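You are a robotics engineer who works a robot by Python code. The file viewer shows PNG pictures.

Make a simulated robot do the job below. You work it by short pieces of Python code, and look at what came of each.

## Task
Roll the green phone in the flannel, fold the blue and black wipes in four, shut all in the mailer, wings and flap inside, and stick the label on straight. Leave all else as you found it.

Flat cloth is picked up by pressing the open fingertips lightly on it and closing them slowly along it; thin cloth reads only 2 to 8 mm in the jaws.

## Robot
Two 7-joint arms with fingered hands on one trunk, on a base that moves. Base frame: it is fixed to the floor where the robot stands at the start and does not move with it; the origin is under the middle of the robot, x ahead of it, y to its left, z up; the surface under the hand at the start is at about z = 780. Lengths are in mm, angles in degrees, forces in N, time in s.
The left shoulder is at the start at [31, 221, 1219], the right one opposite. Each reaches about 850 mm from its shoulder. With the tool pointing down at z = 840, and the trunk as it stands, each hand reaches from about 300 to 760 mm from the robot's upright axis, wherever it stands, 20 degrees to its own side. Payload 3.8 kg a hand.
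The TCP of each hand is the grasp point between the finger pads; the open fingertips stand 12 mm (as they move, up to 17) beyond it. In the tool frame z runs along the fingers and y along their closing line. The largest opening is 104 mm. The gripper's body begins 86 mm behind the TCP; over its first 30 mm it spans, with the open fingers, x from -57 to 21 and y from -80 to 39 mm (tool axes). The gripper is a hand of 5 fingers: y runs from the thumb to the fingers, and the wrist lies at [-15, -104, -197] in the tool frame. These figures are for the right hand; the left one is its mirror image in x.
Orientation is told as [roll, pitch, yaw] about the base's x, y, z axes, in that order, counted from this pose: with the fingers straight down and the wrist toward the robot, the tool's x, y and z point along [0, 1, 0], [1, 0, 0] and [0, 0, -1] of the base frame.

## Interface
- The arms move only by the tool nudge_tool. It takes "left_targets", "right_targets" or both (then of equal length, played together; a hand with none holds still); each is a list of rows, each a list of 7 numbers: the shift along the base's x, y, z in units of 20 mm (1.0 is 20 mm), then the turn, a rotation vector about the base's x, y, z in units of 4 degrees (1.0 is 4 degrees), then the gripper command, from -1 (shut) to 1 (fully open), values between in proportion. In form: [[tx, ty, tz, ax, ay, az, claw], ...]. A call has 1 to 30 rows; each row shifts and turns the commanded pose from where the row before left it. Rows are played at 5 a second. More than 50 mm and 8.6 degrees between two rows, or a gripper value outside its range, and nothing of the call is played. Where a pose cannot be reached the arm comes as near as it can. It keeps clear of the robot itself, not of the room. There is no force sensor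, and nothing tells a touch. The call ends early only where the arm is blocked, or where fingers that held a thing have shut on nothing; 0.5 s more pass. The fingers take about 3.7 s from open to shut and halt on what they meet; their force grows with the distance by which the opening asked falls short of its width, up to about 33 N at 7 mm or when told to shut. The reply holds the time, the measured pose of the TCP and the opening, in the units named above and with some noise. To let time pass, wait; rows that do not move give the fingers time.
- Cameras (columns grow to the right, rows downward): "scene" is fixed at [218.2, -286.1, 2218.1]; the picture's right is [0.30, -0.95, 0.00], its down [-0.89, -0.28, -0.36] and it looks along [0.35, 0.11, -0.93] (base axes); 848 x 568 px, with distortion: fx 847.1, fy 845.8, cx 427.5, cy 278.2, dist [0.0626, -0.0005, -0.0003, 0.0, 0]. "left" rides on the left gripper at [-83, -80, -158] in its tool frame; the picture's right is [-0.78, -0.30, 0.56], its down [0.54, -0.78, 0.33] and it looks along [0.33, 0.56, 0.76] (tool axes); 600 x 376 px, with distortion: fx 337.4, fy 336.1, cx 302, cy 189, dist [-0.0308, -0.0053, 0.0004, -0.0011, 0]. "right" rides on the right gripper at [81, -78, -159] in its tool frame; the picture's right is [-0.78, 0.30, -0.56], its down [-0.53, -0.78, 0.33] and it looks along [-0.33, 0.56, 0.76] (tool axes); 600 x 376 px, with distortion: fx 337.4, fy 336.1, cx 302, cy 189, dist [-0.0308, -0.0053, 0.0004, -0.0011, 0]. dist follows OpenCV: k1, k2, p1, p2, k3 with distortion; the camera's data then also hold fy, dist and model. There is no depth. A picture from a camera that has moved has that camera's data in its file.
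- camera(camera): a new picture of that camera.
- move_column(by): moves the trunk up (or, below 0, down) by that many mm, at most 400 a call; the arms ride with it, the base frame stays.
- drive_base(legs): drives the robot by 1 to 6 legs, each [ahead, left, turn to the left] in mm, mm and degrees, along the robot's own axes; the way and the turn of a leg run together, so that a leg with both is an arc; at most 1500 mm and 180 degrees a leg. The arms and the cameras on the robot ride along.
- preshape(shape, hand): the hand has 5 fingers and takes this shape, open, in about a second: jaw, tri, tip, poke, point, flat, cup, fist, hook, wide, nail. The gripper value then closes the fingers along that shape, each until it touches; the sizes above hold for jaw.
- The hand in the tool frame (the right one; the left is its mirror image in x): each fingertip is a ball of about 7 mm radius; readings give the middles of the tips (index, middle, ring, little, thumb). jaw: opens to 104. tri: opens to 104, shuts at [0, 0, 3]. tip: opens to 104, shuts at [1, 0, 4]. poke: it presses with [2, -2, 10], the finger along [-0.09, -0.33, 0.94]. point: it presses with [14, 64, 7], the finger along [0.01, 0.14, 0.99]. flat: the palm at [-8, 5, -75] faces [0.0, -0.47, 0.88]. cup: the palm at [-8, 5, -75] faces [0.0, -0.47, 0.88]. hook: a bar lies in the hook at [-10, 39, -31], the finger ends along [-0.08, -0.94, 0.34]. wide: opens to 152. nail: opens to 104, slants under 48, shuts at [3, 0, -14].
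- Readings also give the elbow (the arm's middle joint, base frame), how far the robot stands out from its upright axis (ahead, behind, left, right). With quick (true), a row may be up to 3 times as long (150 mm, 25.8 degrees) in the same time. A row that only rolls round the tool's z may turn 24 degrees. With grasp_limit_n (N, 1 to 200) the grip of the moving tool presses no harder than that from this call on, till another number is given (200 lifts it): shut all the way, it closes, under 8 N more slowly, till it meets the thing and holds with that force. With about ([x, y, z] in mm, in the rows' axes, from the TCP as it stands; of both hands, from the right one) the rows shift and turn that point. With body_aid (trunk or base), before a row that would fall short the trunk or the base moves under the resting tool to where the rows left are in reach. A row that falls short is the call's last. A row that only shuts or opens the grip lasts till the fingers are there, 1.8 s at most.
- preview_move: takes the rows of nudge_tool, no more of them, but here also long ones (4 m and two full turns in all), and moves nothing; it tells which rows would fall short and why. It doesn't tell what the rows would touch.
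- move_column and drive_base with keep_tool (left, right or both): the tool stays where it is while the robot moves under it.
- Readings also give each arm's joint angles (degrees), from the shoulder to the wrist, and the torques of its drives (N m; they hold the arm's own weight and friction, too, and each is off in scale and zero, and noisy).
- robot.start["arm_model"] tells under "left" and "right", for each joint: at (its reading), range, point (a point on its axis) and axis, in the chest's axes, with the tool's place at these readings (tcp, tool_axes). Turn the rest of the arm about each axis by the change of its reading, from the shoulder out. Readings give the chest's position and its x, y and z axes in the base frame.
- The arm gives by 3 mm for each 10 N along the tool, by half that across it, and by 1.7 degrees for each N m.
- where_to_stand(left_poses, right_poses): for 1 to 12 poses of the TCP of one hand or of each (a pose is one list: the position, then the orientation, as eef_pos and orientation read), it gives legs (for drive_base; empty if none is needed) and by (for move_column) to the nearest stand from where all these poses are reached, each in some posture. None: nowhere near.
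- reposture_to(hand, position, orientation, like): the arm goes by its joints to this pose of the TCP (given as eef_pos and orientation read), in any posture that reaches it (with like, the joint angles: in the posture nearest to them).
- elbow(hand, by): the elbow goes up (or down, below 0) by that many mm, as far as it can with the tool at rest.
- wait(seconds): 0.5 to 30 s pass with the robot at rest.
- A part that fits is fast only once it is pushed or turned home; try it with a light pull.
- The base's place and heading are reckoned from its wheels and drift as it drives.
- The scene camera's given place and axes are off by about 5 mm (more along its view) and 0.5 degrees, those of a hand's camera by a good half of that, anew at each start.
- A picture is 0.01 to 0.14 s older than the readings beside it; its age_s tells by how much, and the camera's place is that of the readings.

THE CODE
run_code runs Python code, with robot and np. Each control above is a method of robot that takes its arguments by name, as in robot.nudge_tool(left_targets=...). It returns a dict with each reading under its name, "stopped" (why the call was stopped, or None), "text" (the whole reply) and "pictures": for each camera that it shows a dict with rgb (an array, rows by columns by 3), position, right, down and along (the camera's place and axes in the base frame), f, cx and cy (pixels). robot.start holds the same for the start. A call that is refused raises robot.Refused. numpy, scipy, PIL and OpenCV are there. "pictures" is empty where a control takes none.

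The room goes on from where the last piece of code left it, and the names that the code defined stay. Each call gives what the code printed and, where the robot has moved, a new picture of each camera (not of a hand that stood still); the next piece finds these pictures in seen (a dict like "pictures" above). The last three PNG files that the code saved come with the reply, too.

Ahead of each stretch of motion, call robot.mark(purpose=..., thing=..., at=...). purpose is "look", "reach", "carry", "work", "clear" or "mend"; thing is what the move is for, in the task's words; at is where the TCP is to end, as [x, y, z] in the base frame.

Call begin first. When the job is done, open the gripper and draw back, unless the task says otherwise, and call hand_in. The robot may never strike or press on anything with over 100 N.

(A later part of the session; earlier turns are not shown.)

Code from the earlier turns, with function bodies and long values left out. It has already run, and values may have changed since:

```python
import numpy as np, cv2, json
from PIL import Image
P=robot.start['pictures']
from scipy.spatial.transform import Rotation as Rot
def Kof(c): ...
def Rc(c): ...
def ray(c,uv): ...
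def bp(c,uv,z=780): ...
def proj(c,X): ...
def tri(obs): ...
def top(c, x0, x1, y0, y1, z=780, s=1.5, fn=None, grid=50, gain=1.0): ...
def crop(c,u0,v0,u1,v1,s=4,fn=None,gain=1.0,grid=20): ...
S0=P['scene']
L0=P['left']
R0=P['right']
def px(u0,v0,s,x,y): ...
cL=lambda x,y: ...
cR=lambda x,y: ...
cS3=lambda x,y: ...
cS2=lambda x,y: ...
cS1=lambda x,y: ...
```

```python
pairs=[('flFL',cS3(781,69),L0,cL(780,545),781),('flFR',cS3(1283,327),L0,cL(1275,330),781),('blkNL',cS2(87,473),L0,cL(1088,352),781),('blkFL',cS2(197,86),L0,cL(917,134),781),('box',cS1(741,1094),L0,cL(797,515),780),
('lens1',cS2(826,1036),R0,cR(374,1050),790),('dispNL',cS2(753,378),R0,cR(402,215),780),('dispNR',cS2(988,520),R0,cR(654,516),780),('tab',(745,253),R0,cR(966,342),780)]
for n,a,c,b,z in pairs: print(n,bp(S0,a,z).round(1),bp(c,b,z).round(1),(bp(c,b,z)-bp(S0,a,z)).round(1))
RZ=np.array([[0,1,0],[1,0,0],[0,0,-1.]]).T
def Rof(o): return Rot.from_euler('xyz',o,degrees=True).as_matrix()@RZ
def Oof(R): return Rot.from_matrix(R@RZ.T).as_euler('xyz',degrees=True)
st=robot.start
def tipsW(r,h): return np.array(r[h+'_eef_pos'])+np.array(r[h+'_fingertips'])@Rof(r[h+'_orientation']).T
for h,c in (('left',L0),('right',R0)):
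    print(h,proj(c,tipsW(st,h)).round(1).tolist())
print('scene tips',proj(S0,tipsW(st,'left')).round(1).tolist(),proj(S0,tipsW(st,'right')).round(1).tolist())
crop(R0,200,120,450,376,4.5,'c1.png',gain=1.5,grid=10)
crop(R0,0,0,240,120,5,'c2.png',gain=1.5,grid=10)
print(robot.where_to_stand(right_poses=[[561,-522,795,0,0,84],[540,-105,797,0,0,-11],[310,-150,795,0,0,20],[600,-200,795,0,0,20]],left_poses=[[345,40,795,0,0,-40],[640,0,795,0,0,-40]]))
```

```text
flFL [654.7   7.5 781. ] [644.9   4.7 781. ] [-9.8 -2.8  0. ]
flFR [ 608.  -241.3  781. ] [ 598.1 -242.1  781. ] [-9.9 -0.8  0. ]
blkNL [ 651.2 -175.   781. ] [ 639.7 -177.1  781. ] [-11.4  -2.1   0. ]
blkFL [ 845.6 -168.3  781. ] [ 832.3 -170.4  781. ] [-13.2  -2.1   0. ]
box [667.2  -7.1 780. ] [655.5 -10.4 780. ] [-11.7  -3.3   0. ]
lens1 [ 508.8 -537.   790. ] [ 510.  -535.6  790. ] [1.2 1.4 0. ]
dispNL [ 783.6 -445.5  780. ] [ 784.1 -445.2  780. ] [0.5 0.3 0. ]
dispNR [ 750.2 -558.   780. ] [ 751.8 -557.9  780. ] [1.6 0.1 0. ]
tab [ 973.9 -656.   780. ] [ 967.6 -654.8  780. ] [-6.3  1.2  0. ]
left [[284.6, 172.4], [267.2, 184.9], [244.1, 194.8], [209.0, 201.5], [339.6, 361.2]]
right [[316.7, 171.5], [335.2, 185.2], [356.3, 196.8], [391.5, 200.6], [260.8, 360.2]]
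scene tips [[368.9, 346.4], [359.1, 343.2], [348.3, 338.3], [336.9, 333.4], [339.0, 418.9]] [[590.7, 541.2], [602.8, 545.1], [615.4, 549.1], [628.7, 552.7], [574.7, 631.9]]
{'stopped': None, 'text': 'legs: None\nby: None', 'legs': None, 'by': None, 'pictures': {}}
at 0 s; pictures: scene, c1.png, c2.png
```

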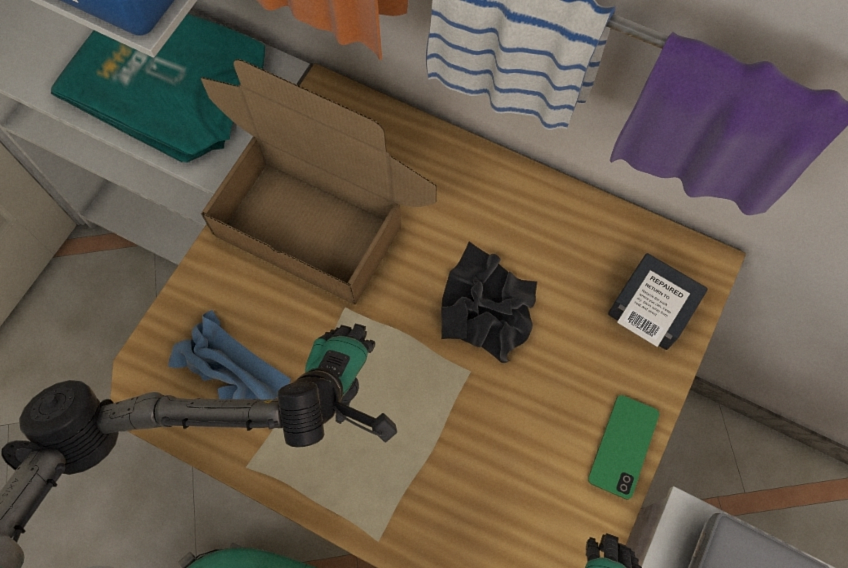

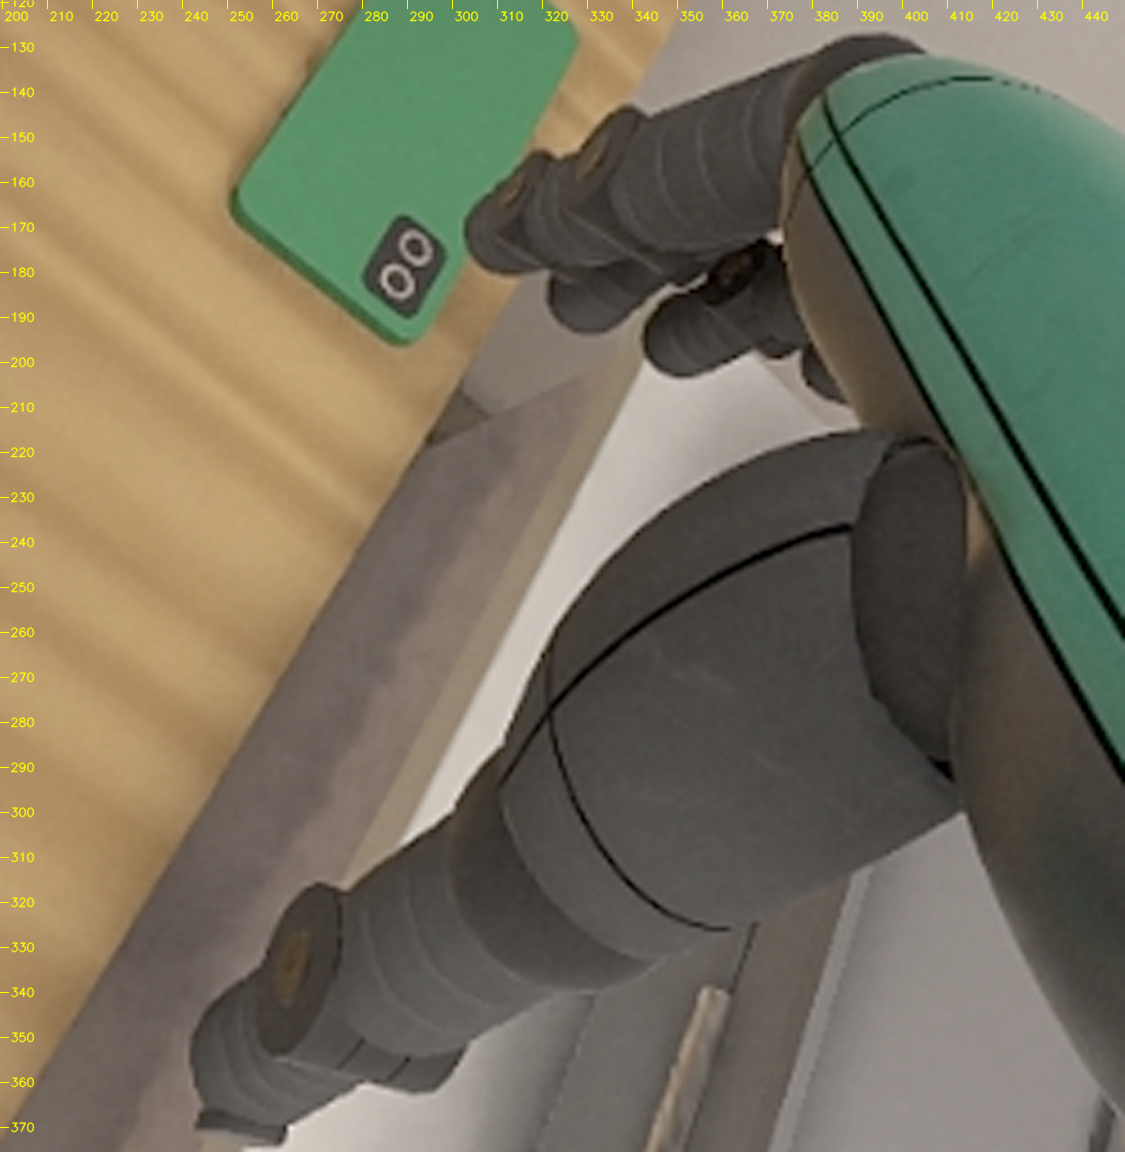

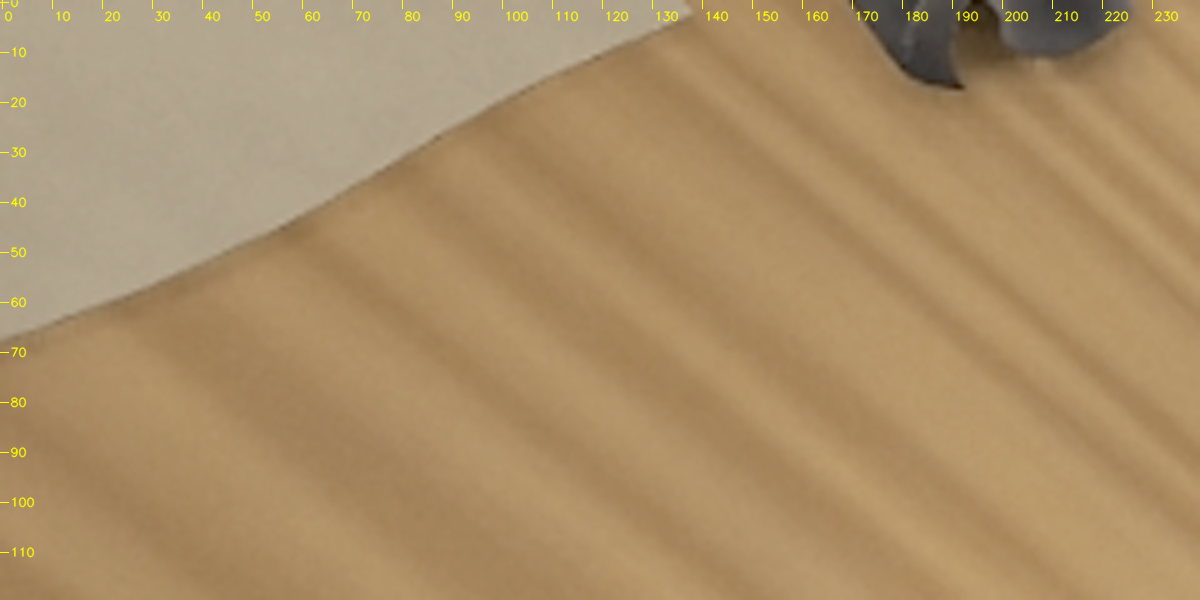

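```python
from scipy.optimize import least_squares
from scipy.spatial.transform import Slerp
AM=st['arm_model']
def fk(h,q,r):
    m=AM[h];R=np.eye(3);t=np.zeros(3);pts=[];axs=[]
    for i in range(7):
        p=np.array(m['point'][i]);a=np.array(m['axis'][i]);a=a/np.linalg.norm(a)
        pts.append(R@p+t);axs.append(R@a)
        Ri=Rot.from_rotvec(a*np.radians(q[i]-m['at'][i])).as_matrix()
        t=t+R@(p-Ri@p);R=R@Ri
    C=np.array(r['chest axes']).T;c=np.array(r['chest position'])
    return C@(R@np.array(m['tcp'])+t)+c, C@R@np.array(m['tool_axes']).T, np.array(pts)@C.T+c, np.array(axs)@C.T
def ik(h,p,R,q0,r,w=0.02):
    lo,hi=np.array(AM[h]['range']).T
    def f(q):
        pp,RR,_,_=fk(h,q,r)
        return np.r_[pp-p,Rot.from_matrix(RR@R.T).as_rotvec()*300,w*(q-q0)]
    s=least_squares(f,np.clip(q0,lo+3.1,hi-3.1),bounds=(lo+3,hi-3))
    return s.x,np.linalg.norm(s.fun[:3]),np.degrees(np.linalg.norm(s.fun[3:6])/300)
def force(h,r1,r0):
    # estimate of outer force on the TCP from the change of torques
    p,R,pts,axs=fk(h,r1[h+'_joint angles'],r1)
    J=np.cross(axs,(p-pts)/1000.)
    d=np.array(r1[h+'_joint torques'])-np.array(r0[h+'_joint torques'])
    return -np.linalg.lstsq(J,d,rcond=None)[0]
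last=st
CMD={h:dict(p=np.array(st[h+'_eef_pos'],float),R=Rof(st[h+'_orientation']),g=1.0) for h in('left','right')}
def sync(h,r=None):
    r=r or last
    CMD[h]['p']=np.array(r[h+'_eef_pos'],float);CMD[h]['R']=Rof(r[h+'_orientation'])
def G(w): return float(np.clip(w/52.-1,-1,1))
def path(h,wps,n=None,v=35,w=7.5,ease=True,smooth=0):
    """wps: list of (pos, ori or None, grip or None[, rows]); returns absolute samples"""
    p,R,g=CMD[h]['p'],CMD[h]['R'],CMD[h]['g'];out=[]
    for wp in wps:
        p1=p if wp[0] is None else np.array(wp[0],float)
        R1=R if wp[1] is None else (Rof(wp[1]) if np.ndim(wp[1])==1 else wp[1])
        g1=g if wp[2] is None else wp[2]
        rv=Rot.from_matrix(R1@R.T).as_rotvec()
        k=wp[3] if len(wp)>3 else max(1,int(np.ceil(max(np.linalg.norm(p1-p)/v,np.degrees(np.linalg.norm(rv))/w))))
        for i in range(1,k+1):
            s=i/k;out.append([p+(p1-p)*s,Rot.from_rotvec(rv*s).as_matrix()@R,g+(g1-g)*s])
        p,R,g=p1,R1,g1
    for _ in range(smooth):
        Ps=[CMD[h]['p']]+[o[0] for o in out]
        for i in range(len(out)-1): out[i][0]=.25*Ps[i]+.5*Ps[i+1]+.25*Ps[i+2]
    return out
def torows(h,S,p=None,R=None):
    p=CMD[h]['p'] if p is None else p;R=CMD[h]['R'] if R is None else R;rows=[]
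    for p1,R1,g in S:
        rows.append([float(a) for a in np.r_[(p1-p)/20,np.degrees(Rot.from_matrix(R1@R.T).as_rotvec())/4,np.clip(g,-1,1)]]);p,R=p1,R1
    return rows
PICS=[]
def rep(r,hs=('left','right')):
    for h in hs:
        e=np.array(r[h+'_eef_pos'])-CMD[h]['p']
        print(h,r[h+'_eef_pos'],r[h+'_orientation'],'w',r[h+'_gripper_width'],'err',e.round(1),'q',np.round(r[h+'_joint angles']).astype(int).tolist())
    if r['stopped']: print('STOPPED',r['stopped'])
def play(L=None,Rr=None,quiet=False,**kw):
    global last
    n=max(len(L or []),len(Rr or []))
    Ss={}
    for h,S in(('left',L),('right',Rr)):
        if S: Ss[h]=list(S)+[S[-1]]*(n-len(S))
    for i in range(0,n,30):
        a={h+'_targets':torows(h,S[i:i+30]) for h,S in Ss.items()}
        r=robot.nudge_tool(**a,**kw);last=r
        for h,S in Ss.items():
            e=S[min(i+30,n)-1];CMD[h].update(p=e[0].copy(),R=e[1].copy(),g=e[2])
        if r['pictures']: PICS.append(r)
        if r['stopped']:
            rep(r,Ss.keys());print(r['text'][:600])
            for h in Ss: sync(h,r)
            return r
    if not quiet: rep(r,Ss.keys())
    return r
def prev(L=None,Rr=None):
    a={}
    n=max(len(L or []),len(Rr or []))
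    for h,S in(('left',L),('right',Rr)):
        if S:
            S=list(S)+[S[-1]]*(n-len(S))
            if n>30: S=[S[i] for i in np.linspace(0,n-1,30).round().astype(int)]
            a[h+'_targets']=torows(h,S)
    r=robot.preview_move(**a);print(r['text']);return r
def iktrace(h,S,r=None,step=1):
    r=r or last;q=np.array(r[h+'_joint angles'])
    for i,(p,R,g) in enumerate(S):
        q,e,a=ik(h,p,R,q,r)
        if i%step==0 or i==len(S)-1: print(i,p.round(0),Oof(R).round(0),q.round(0),round(e,1),round(a,1),'elbow',fk(h,q,r)[2][3].round(0))
S=path('right',[([561,-522,880],[0,0,84],None),([561,-522,795],None,None),([561,-522,860],None,None),([520,-105,860],[0,0,-11],None),([520,-105,797],None,None)])
prev(Rr=S);iktrace('right',S,step=4)
```

```text
right hand would fall short: row 10, 11, 12, 13, 14, 15, 16, 17, 18, 25, 26, 27, 28, 29, 30 (row 10: the arm is stretched; short by 25.0 mm and 8.0 degrees; the last pose is in reach with the trunk moved by 50.0 mm; with body_aid the robot looks for a place from which the rows are in reach)
right fingertips at the last pose, as now bent (base frame): [[578.0, -110.0, 794.0], [575.0, -127.0, 793.0], [572.0, -144.0, 797.0], [567.0, -158.0, 816.0], [462.0, -94.0, 795.0]]
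0 [ 332. -483.  984.] [-0. -0.  7.] [ 30. 130. -60. 122. -44.  16. 147.] 0.0 0.0 elbow [ -31. -461. 1377.]
4 [ 416. -497.  946.] [-0. -0. 35.] [ 34. 100. -51.  93. -49.  45. 121.] 0.0 0.0 elbow [  33. -513. 1253.]
8 [ 499. -511.  908.] [-0.  0. 63.] [ 59.  62. -50.  46. -70.  82.  92.] 0.0 0.0 elbow [ 170. -468. 1144.]
12 [ 561. -522.  852.] [ 0.  0. 84.] [ 73.  41. -58.  11. -78.  89.  60.] 44.8 6.4 elbow [ 257. -394. 1147.]
16 [ 561. -522.  860.] [ 0.  0. 84.] [ 73.  41. -58.  11. -79.  90.  61.] 43.5 6.2 elbow [ 258. -394. 1151.]
20 [ 548. -394.  860.] [ 0.  0. 55.] [ 74.  31. -56.   5. -76.  78.  87.] 37.8 5.3 elbow [ 284. -349. 1143.]
24 [ 536. -265.  860.] [ 0.  0. 26.] [ 74.  17. -57.   5. -88.  62. 127.] 111.5 15.0 elbow [ 306. -282. 1137.]
28 [ 523. -137.  860.] [ 0.  0. -4.] [  73.   -1.   -7.    5. -161.   54.  169.] 149.0 21.8 elbow [ 314. -212. 1142.]
31 [ 520. -105.  797.] [  0.   0. -11.] [  63.   -3.   -2.    5. -161.   38.  169.] 146.8 22.6 elbow [ 296. -207. 1095.]
at 0 s; pictures: scene
```

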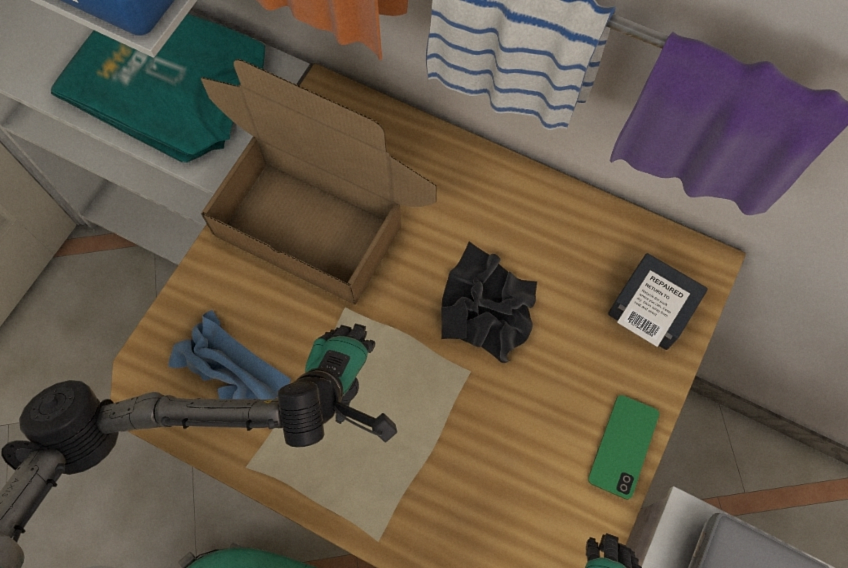

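```python
def wts(L=None,Rr=None):
    a={}
    if L:a['left_poses']=L
    if Rr:a['right_poses']=Rr
    r=robot.where_to_stand(**a);return r['legs'],r['by']
ph=[561,-522,795,0,0,84]
print('phone',wts(Rr=[ph]))
print('phone -96',wts(Rr=[[561,-522,795,0,0,-96]]))
print('phone+place',wts(Rr=[ph,[520,-105,797,0,0,-11]]))
print('flannel',wts(Rr=[[320,-130,793,0,0,20],[600,-190,793,0,0,20]],L=[[345,20,793,0,0,-40],[640,-30,793,0,0,-40]]))
print('flannel+ph',wts(Rr=[ph,[320,-130,793,0,0,20],[600,-190,793,0,0,20]],L=[[345,20,793,0,0,-40],[640,-30,793,0,0,-40]]))
print('mailer R',wts(Rr=[[780,130,805,0,0,-9]]))
print('mailer L',wts(L=[[780,130,805,0,0,-9]]))
print('black',wts(Rr=[[810,-300,793,0,0,0]],L=[[835,-175,793,0,0,-30]]))
print('label',wts(Rr=[[740,-490,851,0,-60,-16]]))
print('lid',wts(Rr=[[900,50,1050,0,0,0]],L=[[900,200,1050,0,0,0]]))
def seeds(h,p,o,r=None,n=12):
    r=r or last;rng=np.random.default_rng(0);lo,hi=np.array(AM[h]['range']).T;out=[]
    for i in range(n):
        q,e,a=ik(h,np.array(p,float),Rof(o),rng.uniform(lo,hi)*.6+(lo+hi)*.2,r,w=0.005)
        if e<1 and a<1: out.append((q.round(0).tolist(),fk(h,q,r)[2][3].round(0).tolist()))
    for x in sorted(out): print(x)
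print('R');seeds('right',[520,-105,797],[0,0,-11])
print('L');seeds('left',[520,105,797],[0,0,11])
```

```text
phone ([[150.0, -75.0, 0.0]], -200.0)
phone -96 ([], -200.0)
phone+place ([[75.0, -150.0, 0.0], [0.0, 0.0, 15.0]], -100.0)
flannel ([[75.0, 0.0, 0.0], [0.0, 0.0, -15.0]], 0.0)
flannel+ph (None, None)
mailer R ([[150.0, 150.0, 0.0]], -200.0)
mailer L ([[75.0, -75.0, 0.0]], -200.0)
black ([[150.0, -75.0, 0.0], [0.0, 0.0, -15.0]], -200.0)
label ([], -200.0)
lid (None, None)
R
([10.0, -20.0, -4.0, 96.0, -28.0, -66.0, 14.0], [89.0, -120.0, 950.0])
([10.0, -20.0, -4.0, 96.0, -28.0, -66.0, 14.0], [89.0, -120.0, 950.0])
([10.0, -19.0, -5.0, 96.0, -27.0, -67.0, 15.0], [90.0, -125.0, 948.0])
([15.0, 2.0, -21.0, 96.0, -14.0, -74.0, 33.0], [113.0, -219.0, 937.0])
([34.0, 27.0, -52.0, 96.0, 7.0, -76.0, 62.0], [181.0, -331.0, 992.0])
([51.0, 34.0, -74.0, 96.0, 18.0, -72.0, 77.0], [223.0, -362.0, 1048.0])
([52.0, 35.0, -76.0, 96.0, -161.0, 72.0, -102.0], [227.0, -364.0, 1054.0])
([59.0, 36.0, -85.0, 96.0, -157.0, 70.0, -96.0], [242.0, -368.0, 1077.0])
([66.0, 36.0, -93.0, 96.0, 26.0, -68.0, 88.0], [255.0, -368.0, 1099.0])
([78.0, 34.0, -108.0, 96.0, -148.0, 64.0, -83.0], [276.0, -361.0, 1139.0])
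L
([10.0, -20.0, -4.0, 96.0, -28.0, -66.0, 13.0], [89.0, 119.0, 950.0])
([10.0, -20.0, -4.0, 96.0, -28.0, -66.0, 13.0], [89.0, 119.0, 950.0])
([10.0, -19.0, -5.0, 96.0, -27.0, -67.0, 15.0], [90.0, 125.0, 948.0])
([15.0, 2.0, -21.0, 96.0, -14.0, -74.0, 33.0], [113.0, 219.0, 937.0])
([34.0, 27.0, -52.0, 96.0, 7.0, -76.0, 62.0], [181.0, 331.0, 992.0])
([51.0, 34.0, -74.0, 96.0, 18.0, -72.0, 77.0], [223.0, 362.0, 1048.0])
([52.0, 35.0, -76.0, 96.0, -161.0, 72.0, -102.0], [227.0, 364.0, 1054.0])
([59.0, 36.0, -85.0, 96.0, -157.0, 70.0, -97.0], [241.0, 368.0, 1077.0])
([66.0, 36.0, -93.0, 96.0, 26.0, -68.0, 88.0], [255.0, 368.0, 1099.0])
([78.0, 34.0, -108.0, 96.0, -148.0, 64.0, -83.0], [276.0, 361.0, 1139.0])
at 0 s; pictures: scene
```

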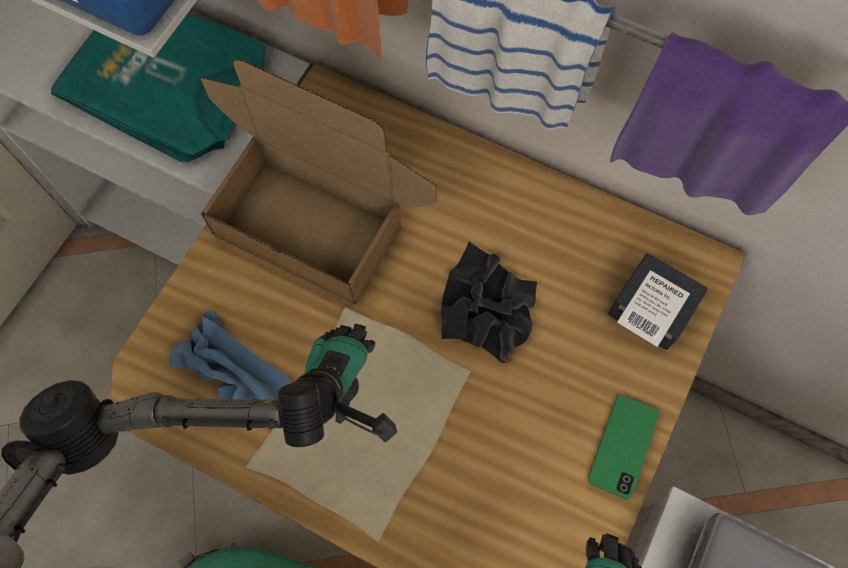

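```python
def fake(dz=0,dx=0,dy=0,yaw=0,r=None):
    r=dict(r or last);Z=Rot.from_euler('z',yaw,degrees=True).as_matrix()
    b=np.array([r['robot x, y, heading'][0],r['robot x, y, heading'][1],0])
    r['chest position']=Z@(np.array(r['chest position'])-b)+b+[dx,dy,dz];r['chest axes']=np.array(r['chest axes'])@Z.T
    return r
f=fake(-100)
print('phone -96');seeds('right',[561,-522,795],[0,0,-96],f,16)
print('near R');seeds('right',[318,-162,793],[0,0,34],f,8)
print('near L');seeds('left',[355,45,793],[0,0,-56],f,8)
print('far L');seeds('left',[632,-10,793],[0,0,-56],f,8)
print('far R');seeds('right',[592,-217,793],[0,0,34],f,8)
```

```text
phone -96
([49.0, 18.0, 9.0, 56.0, -30.0, -94.0, 73.0], [247.0, -316.0, 945.0])
([51.0, 34.0, -20.0, 56.0, 1.0, -98.0, 87.0], [231.0, -375.0, 969.0])
([53.0, 7.0, 29.0, 56.0, 128.0, 87.0, -115.0], [265.0, -270.0, 950.0])
([56.0, 41.0, -38.0, 56.0, 16.0, -96.0, 94.0], [228.0, -398.0, 994.0])
([60.0, -2.0, 47.0, 56.0, -70.0, -79.0, 60.0], [283.0, -234.0, 970.0])
([60.0, -2.0, 48.0, 56.0, -71.0, -78.0, 60.0], [284.0, -233.0, 971.0])
([65.0, -6.0, 60.0, 56.0, -82.0, -73.0, 59.0], [295.0, -218.0, 991.0])
([66.0, -6.0, 61.0, 56.0, -83.0, -72.0, 59.0], [295.0, -217.0, 992.0])
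([67.0, -7.0, 65.0, 56.0, 93.0, 70.0, -121.0], [299.0, -213.0, 999.0])
([74.0, 49.0, -78.0, 56.0, -135.0, 89.0, -74.0], [234.0, -423.0, 1053.0])
([86.0, -9.0, 101.0, 56.0, 56.0, 54.0, -117.0], [320.0, -203.0, 1073.0])
([86.0, 49.0, -100.0, 56.0, -122.0, 84.0, -70.0], [241.0, -423.0, 1083.0])
([92.0, 48.0, -112.0, 56.0, -114.0, 81.0, -68.0], [246.0, -420.0, 1100.0])
([106.0, 3.0, 144.0, 56.0, -3.0, 45.0, -92.0], [320.0, -255.0, 1154.0])
near R
near L
([6.0, 20.0, -24.0, 130.0, -146.0, 86.0, 164.0], [68.0, 308.0, 841.0])
([9.0, 26.0, -28.0, 130.0, -143.0, 83.0, 169.0], [82.0, 336.0, 854.0])
([36.0, 50.0, -56.0, 130.0, -132.0, 63.0, -169.0], [154.0, 428.0, 952.0])
([56.0, 55.0, -77.0, 130.0, -130.0, 54.0, -160.0], [185.0, 445.0, 1008.0])
([89.0, 54.0, -111.0, 130.0, -130.0, 41.0, -145.0], [223.0, 441.0, 1093.0])
far L
([54.0, -20.0, 10.0, 51.0, 8.0, -76.0, -52.0], [260.0, 126.0, 963.0])
([57.0, -1.0, -28.0, 51.0, -138.0, 69.0, 144.0], [279.0, 200.0, 963.0])
([80.0, 13.0, -87.0, 51.0, 94.0, -46.0, -25.0], [313.0, 260.0, 1048.0])
far R
([36.0, 22.0, -12.0, 83.0, -138.0, 76.0, 156.0], [199.0, -325.0, 902.0])
([38.0, -8.0, 19.0, 83.0, 11.0, -88.0, -48.0], [215.0, -191.0, 892.0])
([44.0, -20.0, 35.0, 83.0, -4.0, -89.0, -60.0], [229.0, -137.0, 920.0])
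([114.0, 39.0, -144.0, 83.0, -52.0, 17.0, 163.0], [263.0, -391.0, 1177.0])
at 0 s; pictures: none, as the robot has not moved
```

```python
QN=np.array([50,34,-74,96,18,-72,77.])
def nat(h,p,o,r=None,q0=QN,w=0.02):
    r=r or last
    q,e,a=ik(h,np.array(p,float),Rof(o),np.array(q0,float),r,w)
    pts=fk(h,q,r)[2]
    print(h,p,o,q.round(0).tolist(),round(e,1),round(a,1),'elbow',pts[3].round(0),'wrist',pts[5].round(0));return q
for dz in(0,-60,-100):
    f=fake(dz);print(dz)
    nat('right',[561,-522,795],[0,0,-96],f)
    nat('right',[318,-162,793],[0,0,34],f)
    nat('left',[355,45,793],[0,0,-56],f)
    nat('left',[632,-10,793],[0,0,-56],f)
    nat('right',[592,-217,793],[0,0,34],f)
print('cabinet corner',bp(S0,(674,487),780),bp(S0,(674,487),900),bp(S0,(674,487),1000))
print([proj(R0,bp(S0,(674,487),z)).round(0) for z in(700,780,850,900,1000)])
```

```text
0
right [561, -522, 795] [0, 0, -96] [60.0, 36.0, -58.0, 38.0, 28.0, -80.0, 102.0] 0.0 0.0 elbow [ 246. -375. 1091.] wrist [ 557. -416.  992.]
right [318, -162, 793] [0, 0, 34] [43.0, 74.0, -87.0, 132.0, 16.0, -39.0, 52.0] 0.0 0.0 elbow [ 101. -494. 1136.] wrist [ 240. -233.  990.]
left [355, 45, 793] [0, 0, -56] [57.0, 51.0, -93.0, 118.0, 38.0, -40.0, 26.0] 0.0 0.0 elbow [ 194.  430. 1095.] wrist [309. 140. 990.]
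left [632, -10, 793] [0, 0, -56] [61.0, -2.0, -48.0, 28.0, 64.0, -49.0, -45.0] 0.1 0.0 elbow [ 287.  190. 1078.] wrist [586.  85. 990.]
right [592, -217, 793] [0, 0, 34] [49.0, 41.0, -58.0, 71.0, 68.0, -44.0, -15.0] 0.0 0.0 elbow [ 210. -393. 1063.] wrist [ 514. -288.  990.]
-60
right [561, -522, 795] [0, 0, -96] [61.0, 43.0, -56.0, 51.0, 29.0, -89.0, 101.0] 0.0 0.0 elbow [ 233. -402. 1047.] wrist [ 557. -416.  992.]
right [318, -162, 793] [0, 0, 34] [46.0, 80.0, -81.0, 140.0, 27.0, -44.0, 46.0] 0.0 0.0 elbow [  89. -503. 1102.] wrist [ 240. -233.  990.]
left [355, 45, 793] [0, 0, -56] [57.0, 54.0, -84.0, 126.0, 45.0, -48.0, 22.0] 0.0 0.0 elbow [ 187.  441. 1045.] wrist [309. 140. 990.]
left [632, -10, 793] [0, 0, -56] [63.0, 6.0, -53.0, 45.0, 64.0, -56.0, -33.0] 0.0 0.0 elbow [ 290.  226. 1022.] wrist [586.  85. 990.]
right [592, -217, 793] [0, 0, 34] [53.0, 45.0, -56.0, 79.0, 68.0, -50.0, -10.0] 0.0 0.0 elbow [ 210. -410. 1023.] wrist [ 514. -288.  990.]
-100
right [561, -522, 795] [0, 0, -96] [63.0, 46.0, -54.0, 56.0, 29.0, -94.0, 100.0] 0.0 0.0 elbow [ 229. -413. 1019.] wrist [ 557. -416.  992.]
right [318, -162, 793] [0, 0, 34] [53.0, 81.0, -80.0, 141.0, 40.0, -45.0, 40.0] 15.1 1.5 elbow [  91. -505. 1074.] wrist [ 258. -236.  984.]
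left [355, 45, 793] [0, 0, -56] [57.0, 55.0, -78.0, 130.0, 50.0, -54.0, 21.0] 0.0 0.0 elbow [ 186.  445. 1011.] wrist [309. 140. 990.]
left [632, -10, 793] [0, 0, -56] [65.0, 8.0, -53.0, 51.0, 65.0, -60.0, -28.0] 0.0 0.0 elbow [295. 239. 992.] wrist [586.  85. 990.]
right [592, -217, 793] [0, 0, 34] [55.0, 47.0, -54.0, 83.0, 68.0, -55.0, -8.0] 0.0 0.0 elbow [ 211. -417.  994.] wrist [ 514. -288.  990.]
cabinet corner [ 521.5932724  -616.48309685  780.        ] [ 496.27709642 -588.91479727  900.        ] [ 475.18028309 -565.94121429 1000.        ]
[array([314., 212.]), array([332., 200.]), array([353., 187.]), array([373., 174.]), array([429., 138.])]
at 0 s; pictures: none, as the robot has not moved
```

```python
qA=nat('right',[555,-520,900],[0,0,-96],q0=[55,38,-62,45,28,-80,100])
q0=np.array(last['right_joint angles'])
for s in np.linspace(0,1,9):
    p,R,pts,_=fk('right',q0+(qA-q0)*s,last);print(p.round(0),Oof(R).round(0),pts[3].round(0))
S=path('right',[([555,-520,900],[0,0,-96],None)])
iktrace('right',S,step=2)
r=prev(Rr=S)
```

```text
right [555, -520, 900] [0, 0, -96] [63.0, 48.0, -56.0, 59.0, 31.0, -95.0, 101.0] 0.0 0.0 elbow [ 223. -421. 1122.] wrist [ 551. -414. 1097.]
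[ 312. -480.  994.] [-0. -0. -0.] [ -36. -437. 1406.]
[ 405. -514. 1024.] [  3. -19.  -8.] [ -28. -472. 1361.]
[ 474. -561. 1056.] [  9. -34. -22.] [ -11. -496. 1312.]
[ 519. -613. 1073.] [ 19. -41. -42.] [  16. -511. 1265.]
[ 543. -655. 1065.] [ 28. -41. -63.] [  50. -514. 1221.]
[ 555. -675. 1033.] [ 30. -34. -79.] [  91. -506. 1183.]
[ 560. -660.  984.] [ 25. -24. -88.] [ 135. -488. 1153.]
[ 560. -607.  934.] [ 14. -12. -94.] [ 180. -459. 1133.]
[ 555. -520.  900.] [ -0.   0. -96.] [ 223. -421. 1122.]
0 [ 330. -483.  987.] [-0. -0. -7.] [ 14. 140. -53. 128. -37.   2. 160.] 0.0 0.0 elbow [  13. -426. 1429.]
2 [ 368. -489.  972.] [ -0.  -0. -22.] [ -4. 144. -41. 125.  11.  -9. 136.] 0.0 0.0 elbow [  84. -409. 1439.]
4 [ 405. -495.  958.] [ -0.  -0. -37.] [-15. 144. -29. 120.  43. -18. 123.] 0.0 0.0 elbow [ 130. -405. 1426.]
6 [ 443. -501.  943.] [ -0.  -0. -52.] [-26. 144. -18. 111.  64. -28. 119.] 0.0 0.0 elbow [ 171. -400. 1404.]
8 [ 480. -508.  929.] [ -0.  -0. -66.] [-38. 144.  -7.  99.  81. -38. 117.] 0.0 0.0 elbow [ 209. -396. 1374.]
10 [ 518. -514.  914.] [ -0.  -0. -81.] [-51. 144.   5.  82.  93. -50. 116.] 0.0 0.0 elbow [ 243. -391. 1331.]
12 [ 555. -520.  900.] [  0.   0. -96.] [-63. 144.  17.  66.  99. -61. 118.] 11.5 1.4 elbow [ 264. -386. 1287.]
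every row is in reach
right fingertips at the last pose, as now bent (base frame): [[554.0, -578.0, 897.0], [537.0, -577.0, 896.0], [521.0, -575.0, 900.0], [506.0, -572.0, 920.0], [561.0, -461.0, 898.0]]
at 0 s; pictures: scene
```

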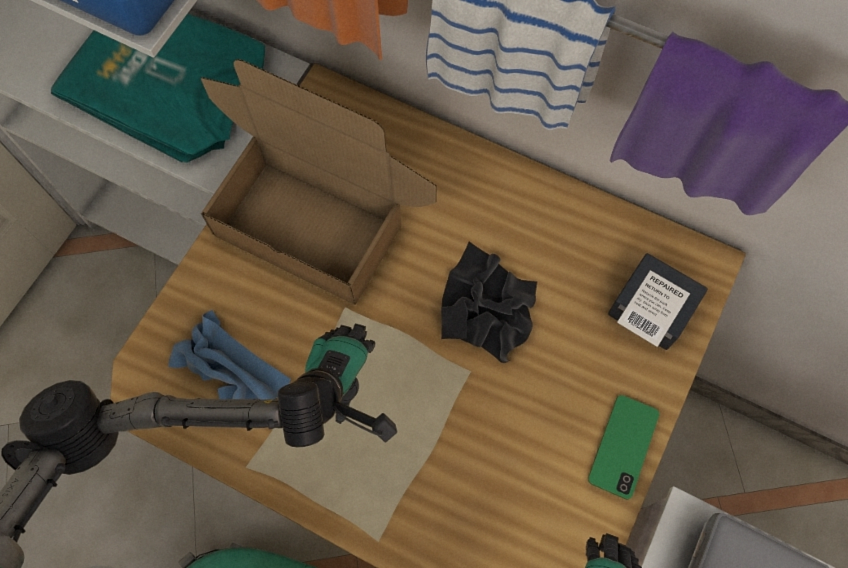

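```python
print(tri([(S0,(717,515)),(R0,(358,339))]))
crop(S0,620,440,848,568,5,'c1.png',gain=1.3)
crop(R0,280,180,600,376,4,'c2.png',gain=1.5)
```

```text
(array([ 420.3, -697. ,  800.3]), [75.1, 75.1])
at 0 s; pictures: c1.png, c2.png
```

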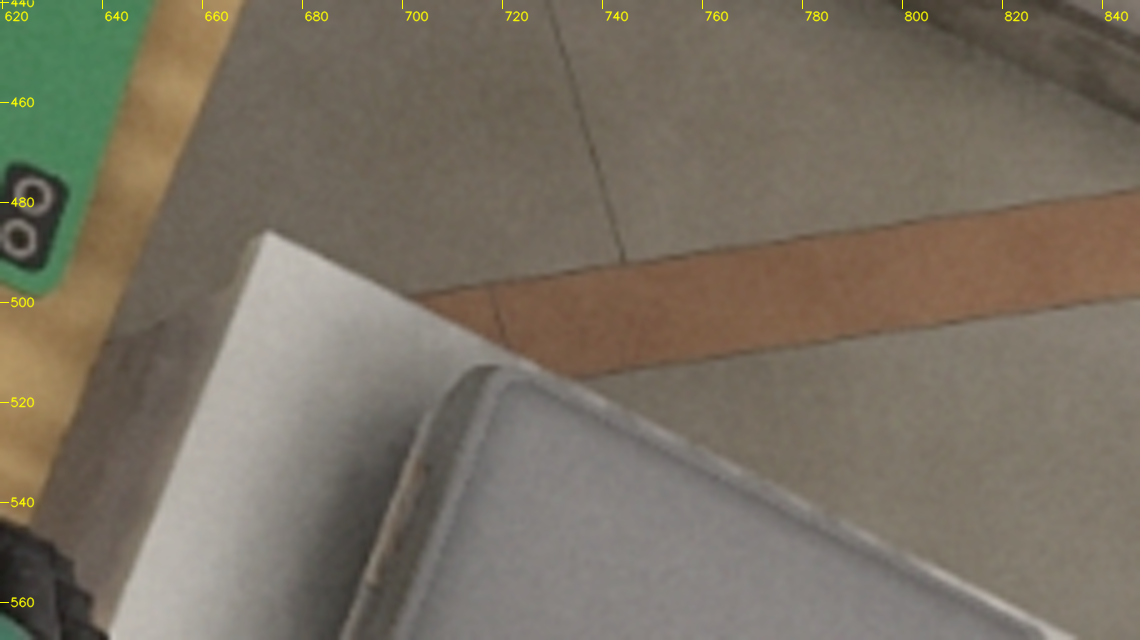

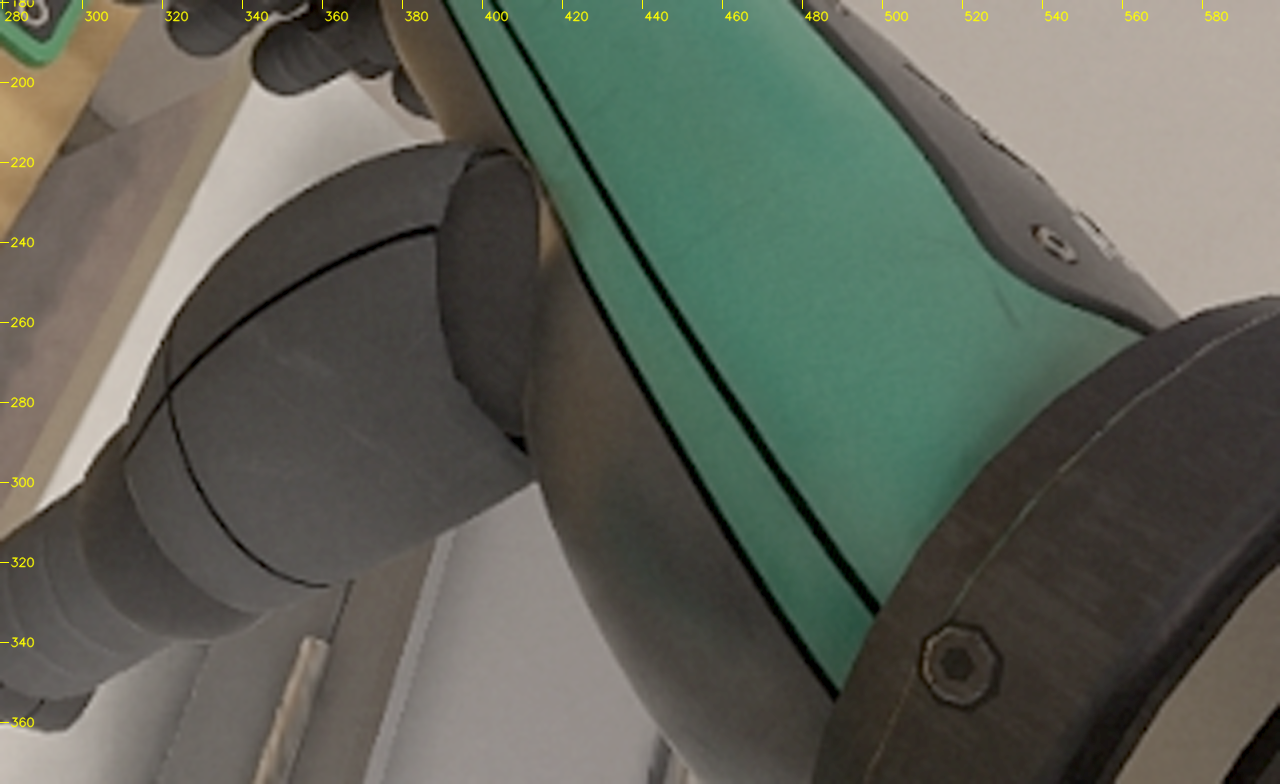

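```python
for z in(880,920,960,1000):
    print(z,bp(S0,[(717,518),(699,566)],z).round(0).tolist(),bp(R0,[(390,315),(372,376)],z).round(0).tolist())
def repost(h,p,o,like):
    global last
    r=robot.reposture_to(hand=h,position=[float(a) for a in p],orientation=[float(a) for a in o],like=[float(a) for a in like]);last=r
    CMD[h].update(p=np.array(p,float),R=Rof(o));rep(r,[h]);return r
robot.mark(purpose='reach',thing='green phone',at=[561,-522,795])
r=repost('right',[558,-521,890],[0,0,-96],qA)
print(r['text'])
```

```text
880 [[475.0, -663.0, 880.0], [399.0, -650.0, 880.0]] [[359.0, -671.0, 880.0], [293.0, -660.0, 880.0]]
920 [[468.0, -652.0, 920.0], [394.0, -639.0, 920.0]] [[341.0, -631.0, 920.0], [284.0, -621.0, 920.0]]
960 [[460.0, -641.0, 960.0], [389.0, -628.0, 960.0]] [[322.0, -590.0, 960.0], [275.0, -583.0, 960.0]]
1000 [[452.0, -630.0, 1000.0], [383.0, -617.0, 1000.0]] [[304.0, -550.0, 1000.0], [267.0, -544.0, 1000.0]]
right [558.8, -520.6, 889.6] [-0.1, -0.3, -96.2] w 103.7 err [ 0.8  0.4 -0.4] q [63, 46, -56, 57, 30, -94, 101]
t: 3.8
left_eef_pos: [486.6, -85.0, 985.5]
left_orientation: [0.0, 0.2, 0.1]
left_gripper_width: 103.7
left_shape: jaw
left_fingertips: [[-5.2, 58.3, 3.7], [10.8, 58.9, 4.3], [28.2, 60.1, -0.2], [43.6, 57.2, -19.0], [0.6, -59.8, 2.3]]
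left_joint angles: [65.8, 7.7, -67.7, 96.5, 26.1, -98.5, 69.5]
left_joint torques: [18.45, -2.73, 8.9, 3.53, -1.05, 0.44, -0.07]
left_elbow: [294.1, 233.1, 1089.1]
right_eef_pos: [558.8, -520.6, 889.6]
right_orientation: [-0.1, -0.3, -96.2]
right_gripper_width: 103.7
right_shape: jaw
right_fingertips: [[5.9, 58.7, 2.8], [-11.2, 59.0, 3.5], [-28.0, 58.7, 0.0], [-42.5, 57.4, -19.4], [0.1, -58.8, 1.6]]
right_joint angles: [62.8, 46.1, -56.2, 56.6, 30.4, -93.9, 100.9]
right_joint torques: [14.74, 5.48, 3.99, 2.51, -0.75, -0.1, -0.09]
right_elbow: [226.8, -415.0, 1118.2]
trunk travel left (down, up): [-293.0, 163.0]
robot x, y, heading: [-2.3, 5.5, -0.1]
stands out: [600.0, 320.0, 300.0, 590.0]
chest position: [-8.6, -0.3, 1221.3]
chest axes: [[0.9974, 0.0, -0.0724], [0.0, 1.0, 0.0001], [0.0724, -0.0001, 0.9974]]
at 4 s; pictures: scene, right
```

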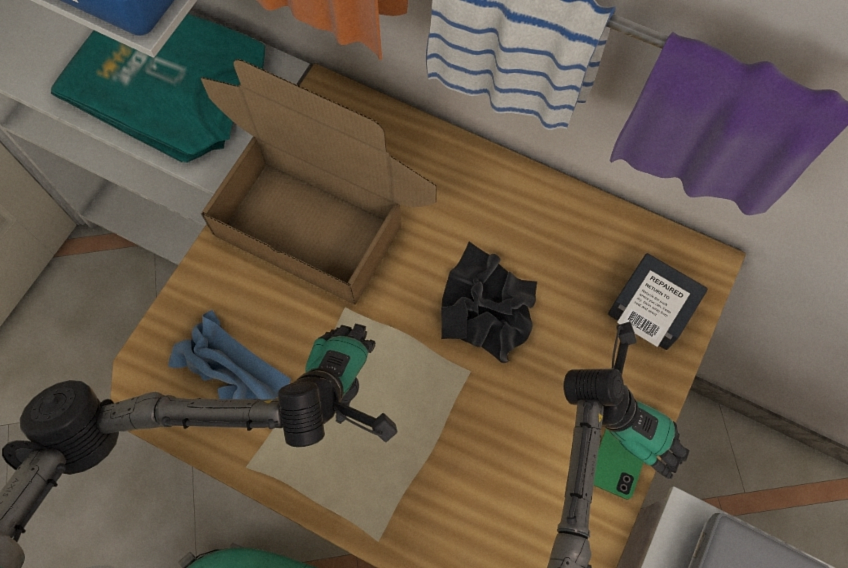

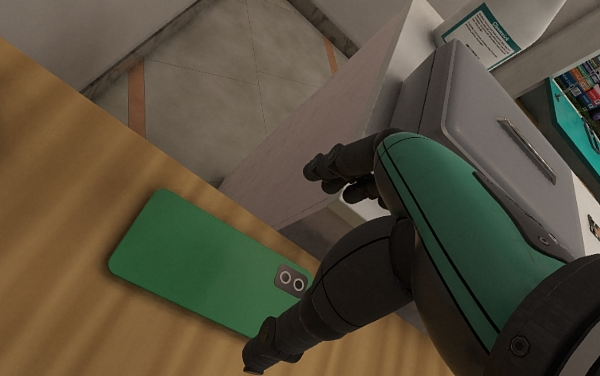

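```python
R1=seen['right'];S1=seen['scene'];r_1=last
crop(R1,90,150,400,376,4.5,'c1.png',gain=1.7,grid=10)
top(R1,460,680,-620,-440,z=789,s=5,fn='t1.png',grid=20,gain=1.6)
top(R0,460,680,-620,-440,z=789,s=5,fn='t2.png',grid=20,gain=1.3)
```

```text
at 4 s; pictures: c1.png, t1.png, t2.png
```

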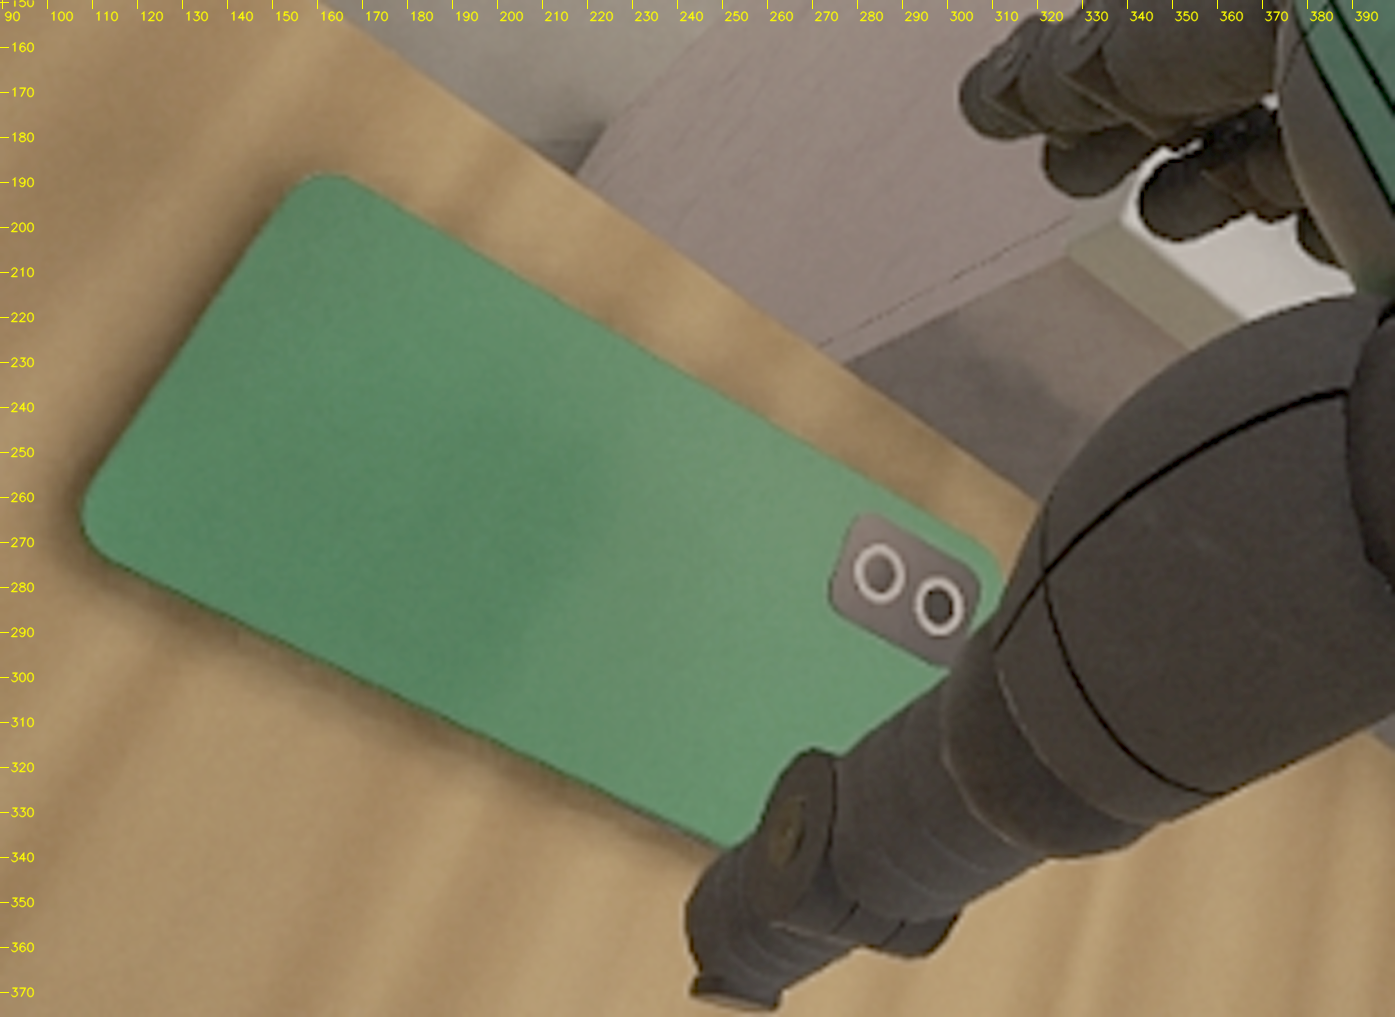

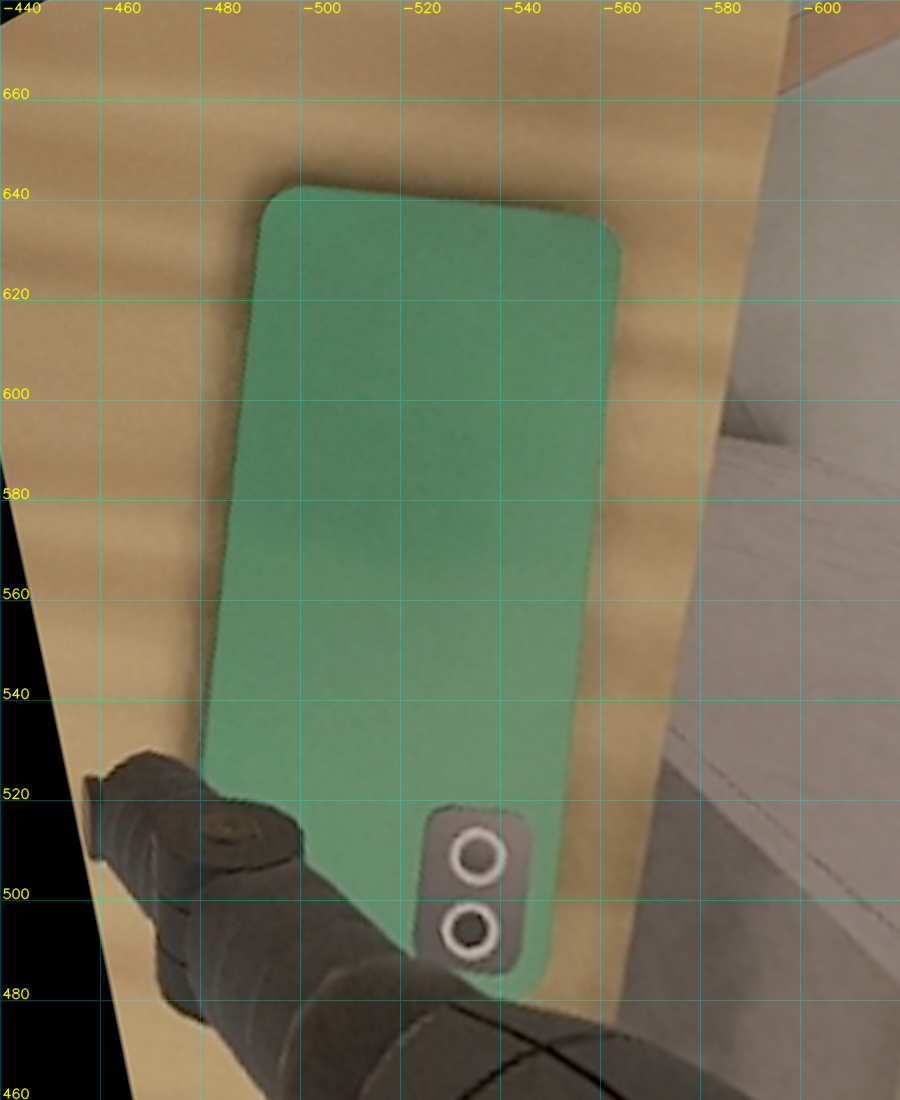

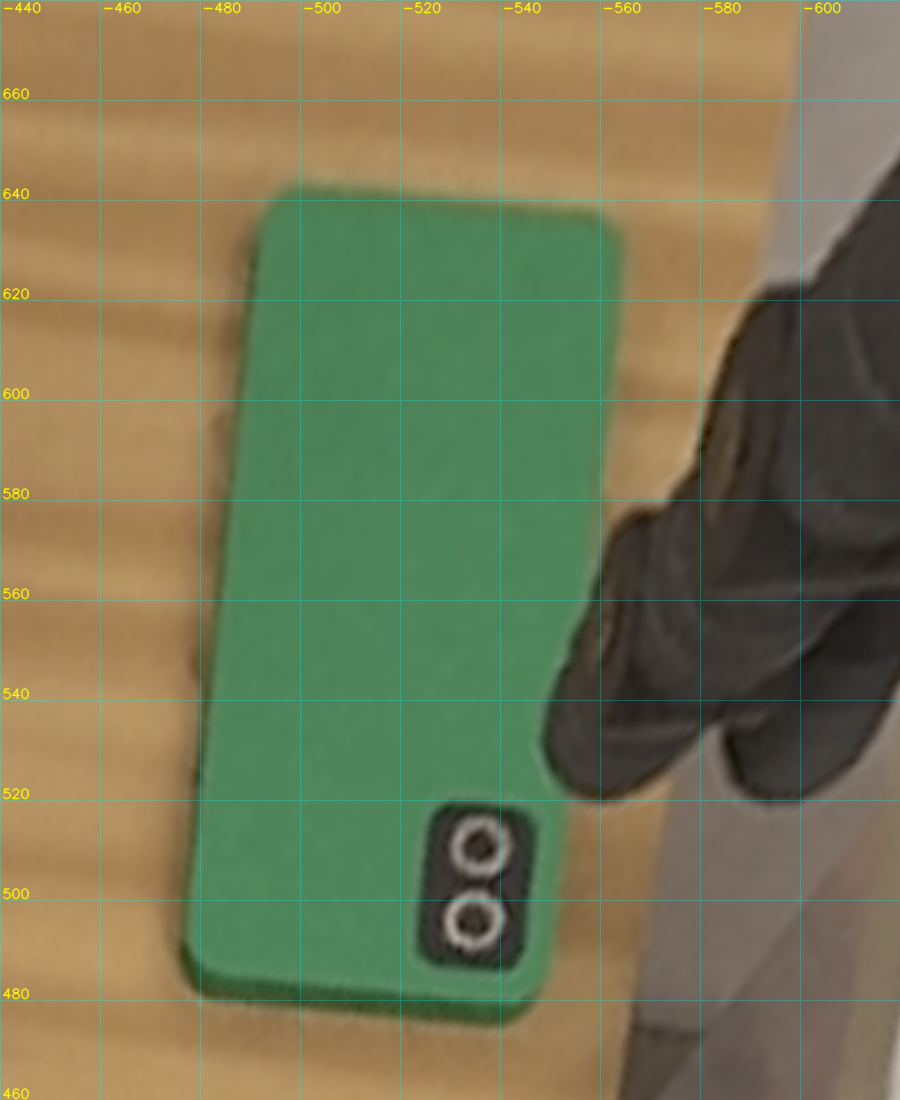

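```python
print('cab',tri([(S0,(674,487)),(R1,(338.5,197))]),'flFR by R0',bp(R0,(138,2),781))
robot.mark(purpose='reach',thing='green phone',at=[561,-520,797])
SR=path('right',[([561,-520.3,830],[0,0,-95.8],G(92),5),([561,-520.3,803],None,G(90),4)])
SL=path('left',[([390,175,930],[0,0,-50],G(70),9)])
iktrace('left',SL,step=4)
r=play(SL,SR);r_2=r
print(r['right_fingertips'],r['left_fingertips']);print(tipsW(r,'right').round(1))
```

```text
cab (array([ 507.2, -600.4,  845.2]), [1.2, 1.2]) flFR by R0 [ 606.55840439 -244.73266247  781.        ]
0 [476. -56. 980.] [-0.  0. -5.] [ 64.  15. -67. 104.  28. -96.  65.] 0.0 0.0 elbow [ 286.  272. 1082.]
4 [433.  59. 955.] [ -0.   0. -28.] [ 55.  46. -62. 125.  43. -75.  42.] 0.0 0.0 elbow [ 211.  414. 1090.]
8 [390. 175. 930.] [  0.   0. -50.] [ 47.  77. -58. 129.  73. -48.   1.] 0.0 0.0 elbow [ 106.  499. 1162.]
left [390.2, 176.0, 930.3] [0.1, -0.5, -50.1] w 70.0 err [0.2 1.  0.3] q [46, 77, -57, 130, 73, -48, 0]
right [560.7, -520.3, 802.7] [-0.1, -0.2, -95.6] w 91.1 err [-0.3  0.  -0.3] q [59, 38, -57, 41, 27, -81, 102]
[[5.9, 50.3, 4.5], [-10.9, 48.7, 4.1], [-27.2, 53.7, 0.4], [-43.1, 52.2, -17.2], [-0.6, -43.8, 5.4]] [[-6.6, 41.5, 4.0], [10.9, 41.6, 3.5], [27.1, 41.6, 0.1], [42.9, 43.9, -14.0], [0.0, -40.2, 2.7]]
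[[ 561.7 -571.   798.4]
 [ 545.1 -567.7  798.8]
 [ 528.4 -571.1  802.5]
 [ 512.7 -568.   820.2]
 [ 564.4 -476.7  797.1]]
at 6 s; pictures: scene, right, left
```

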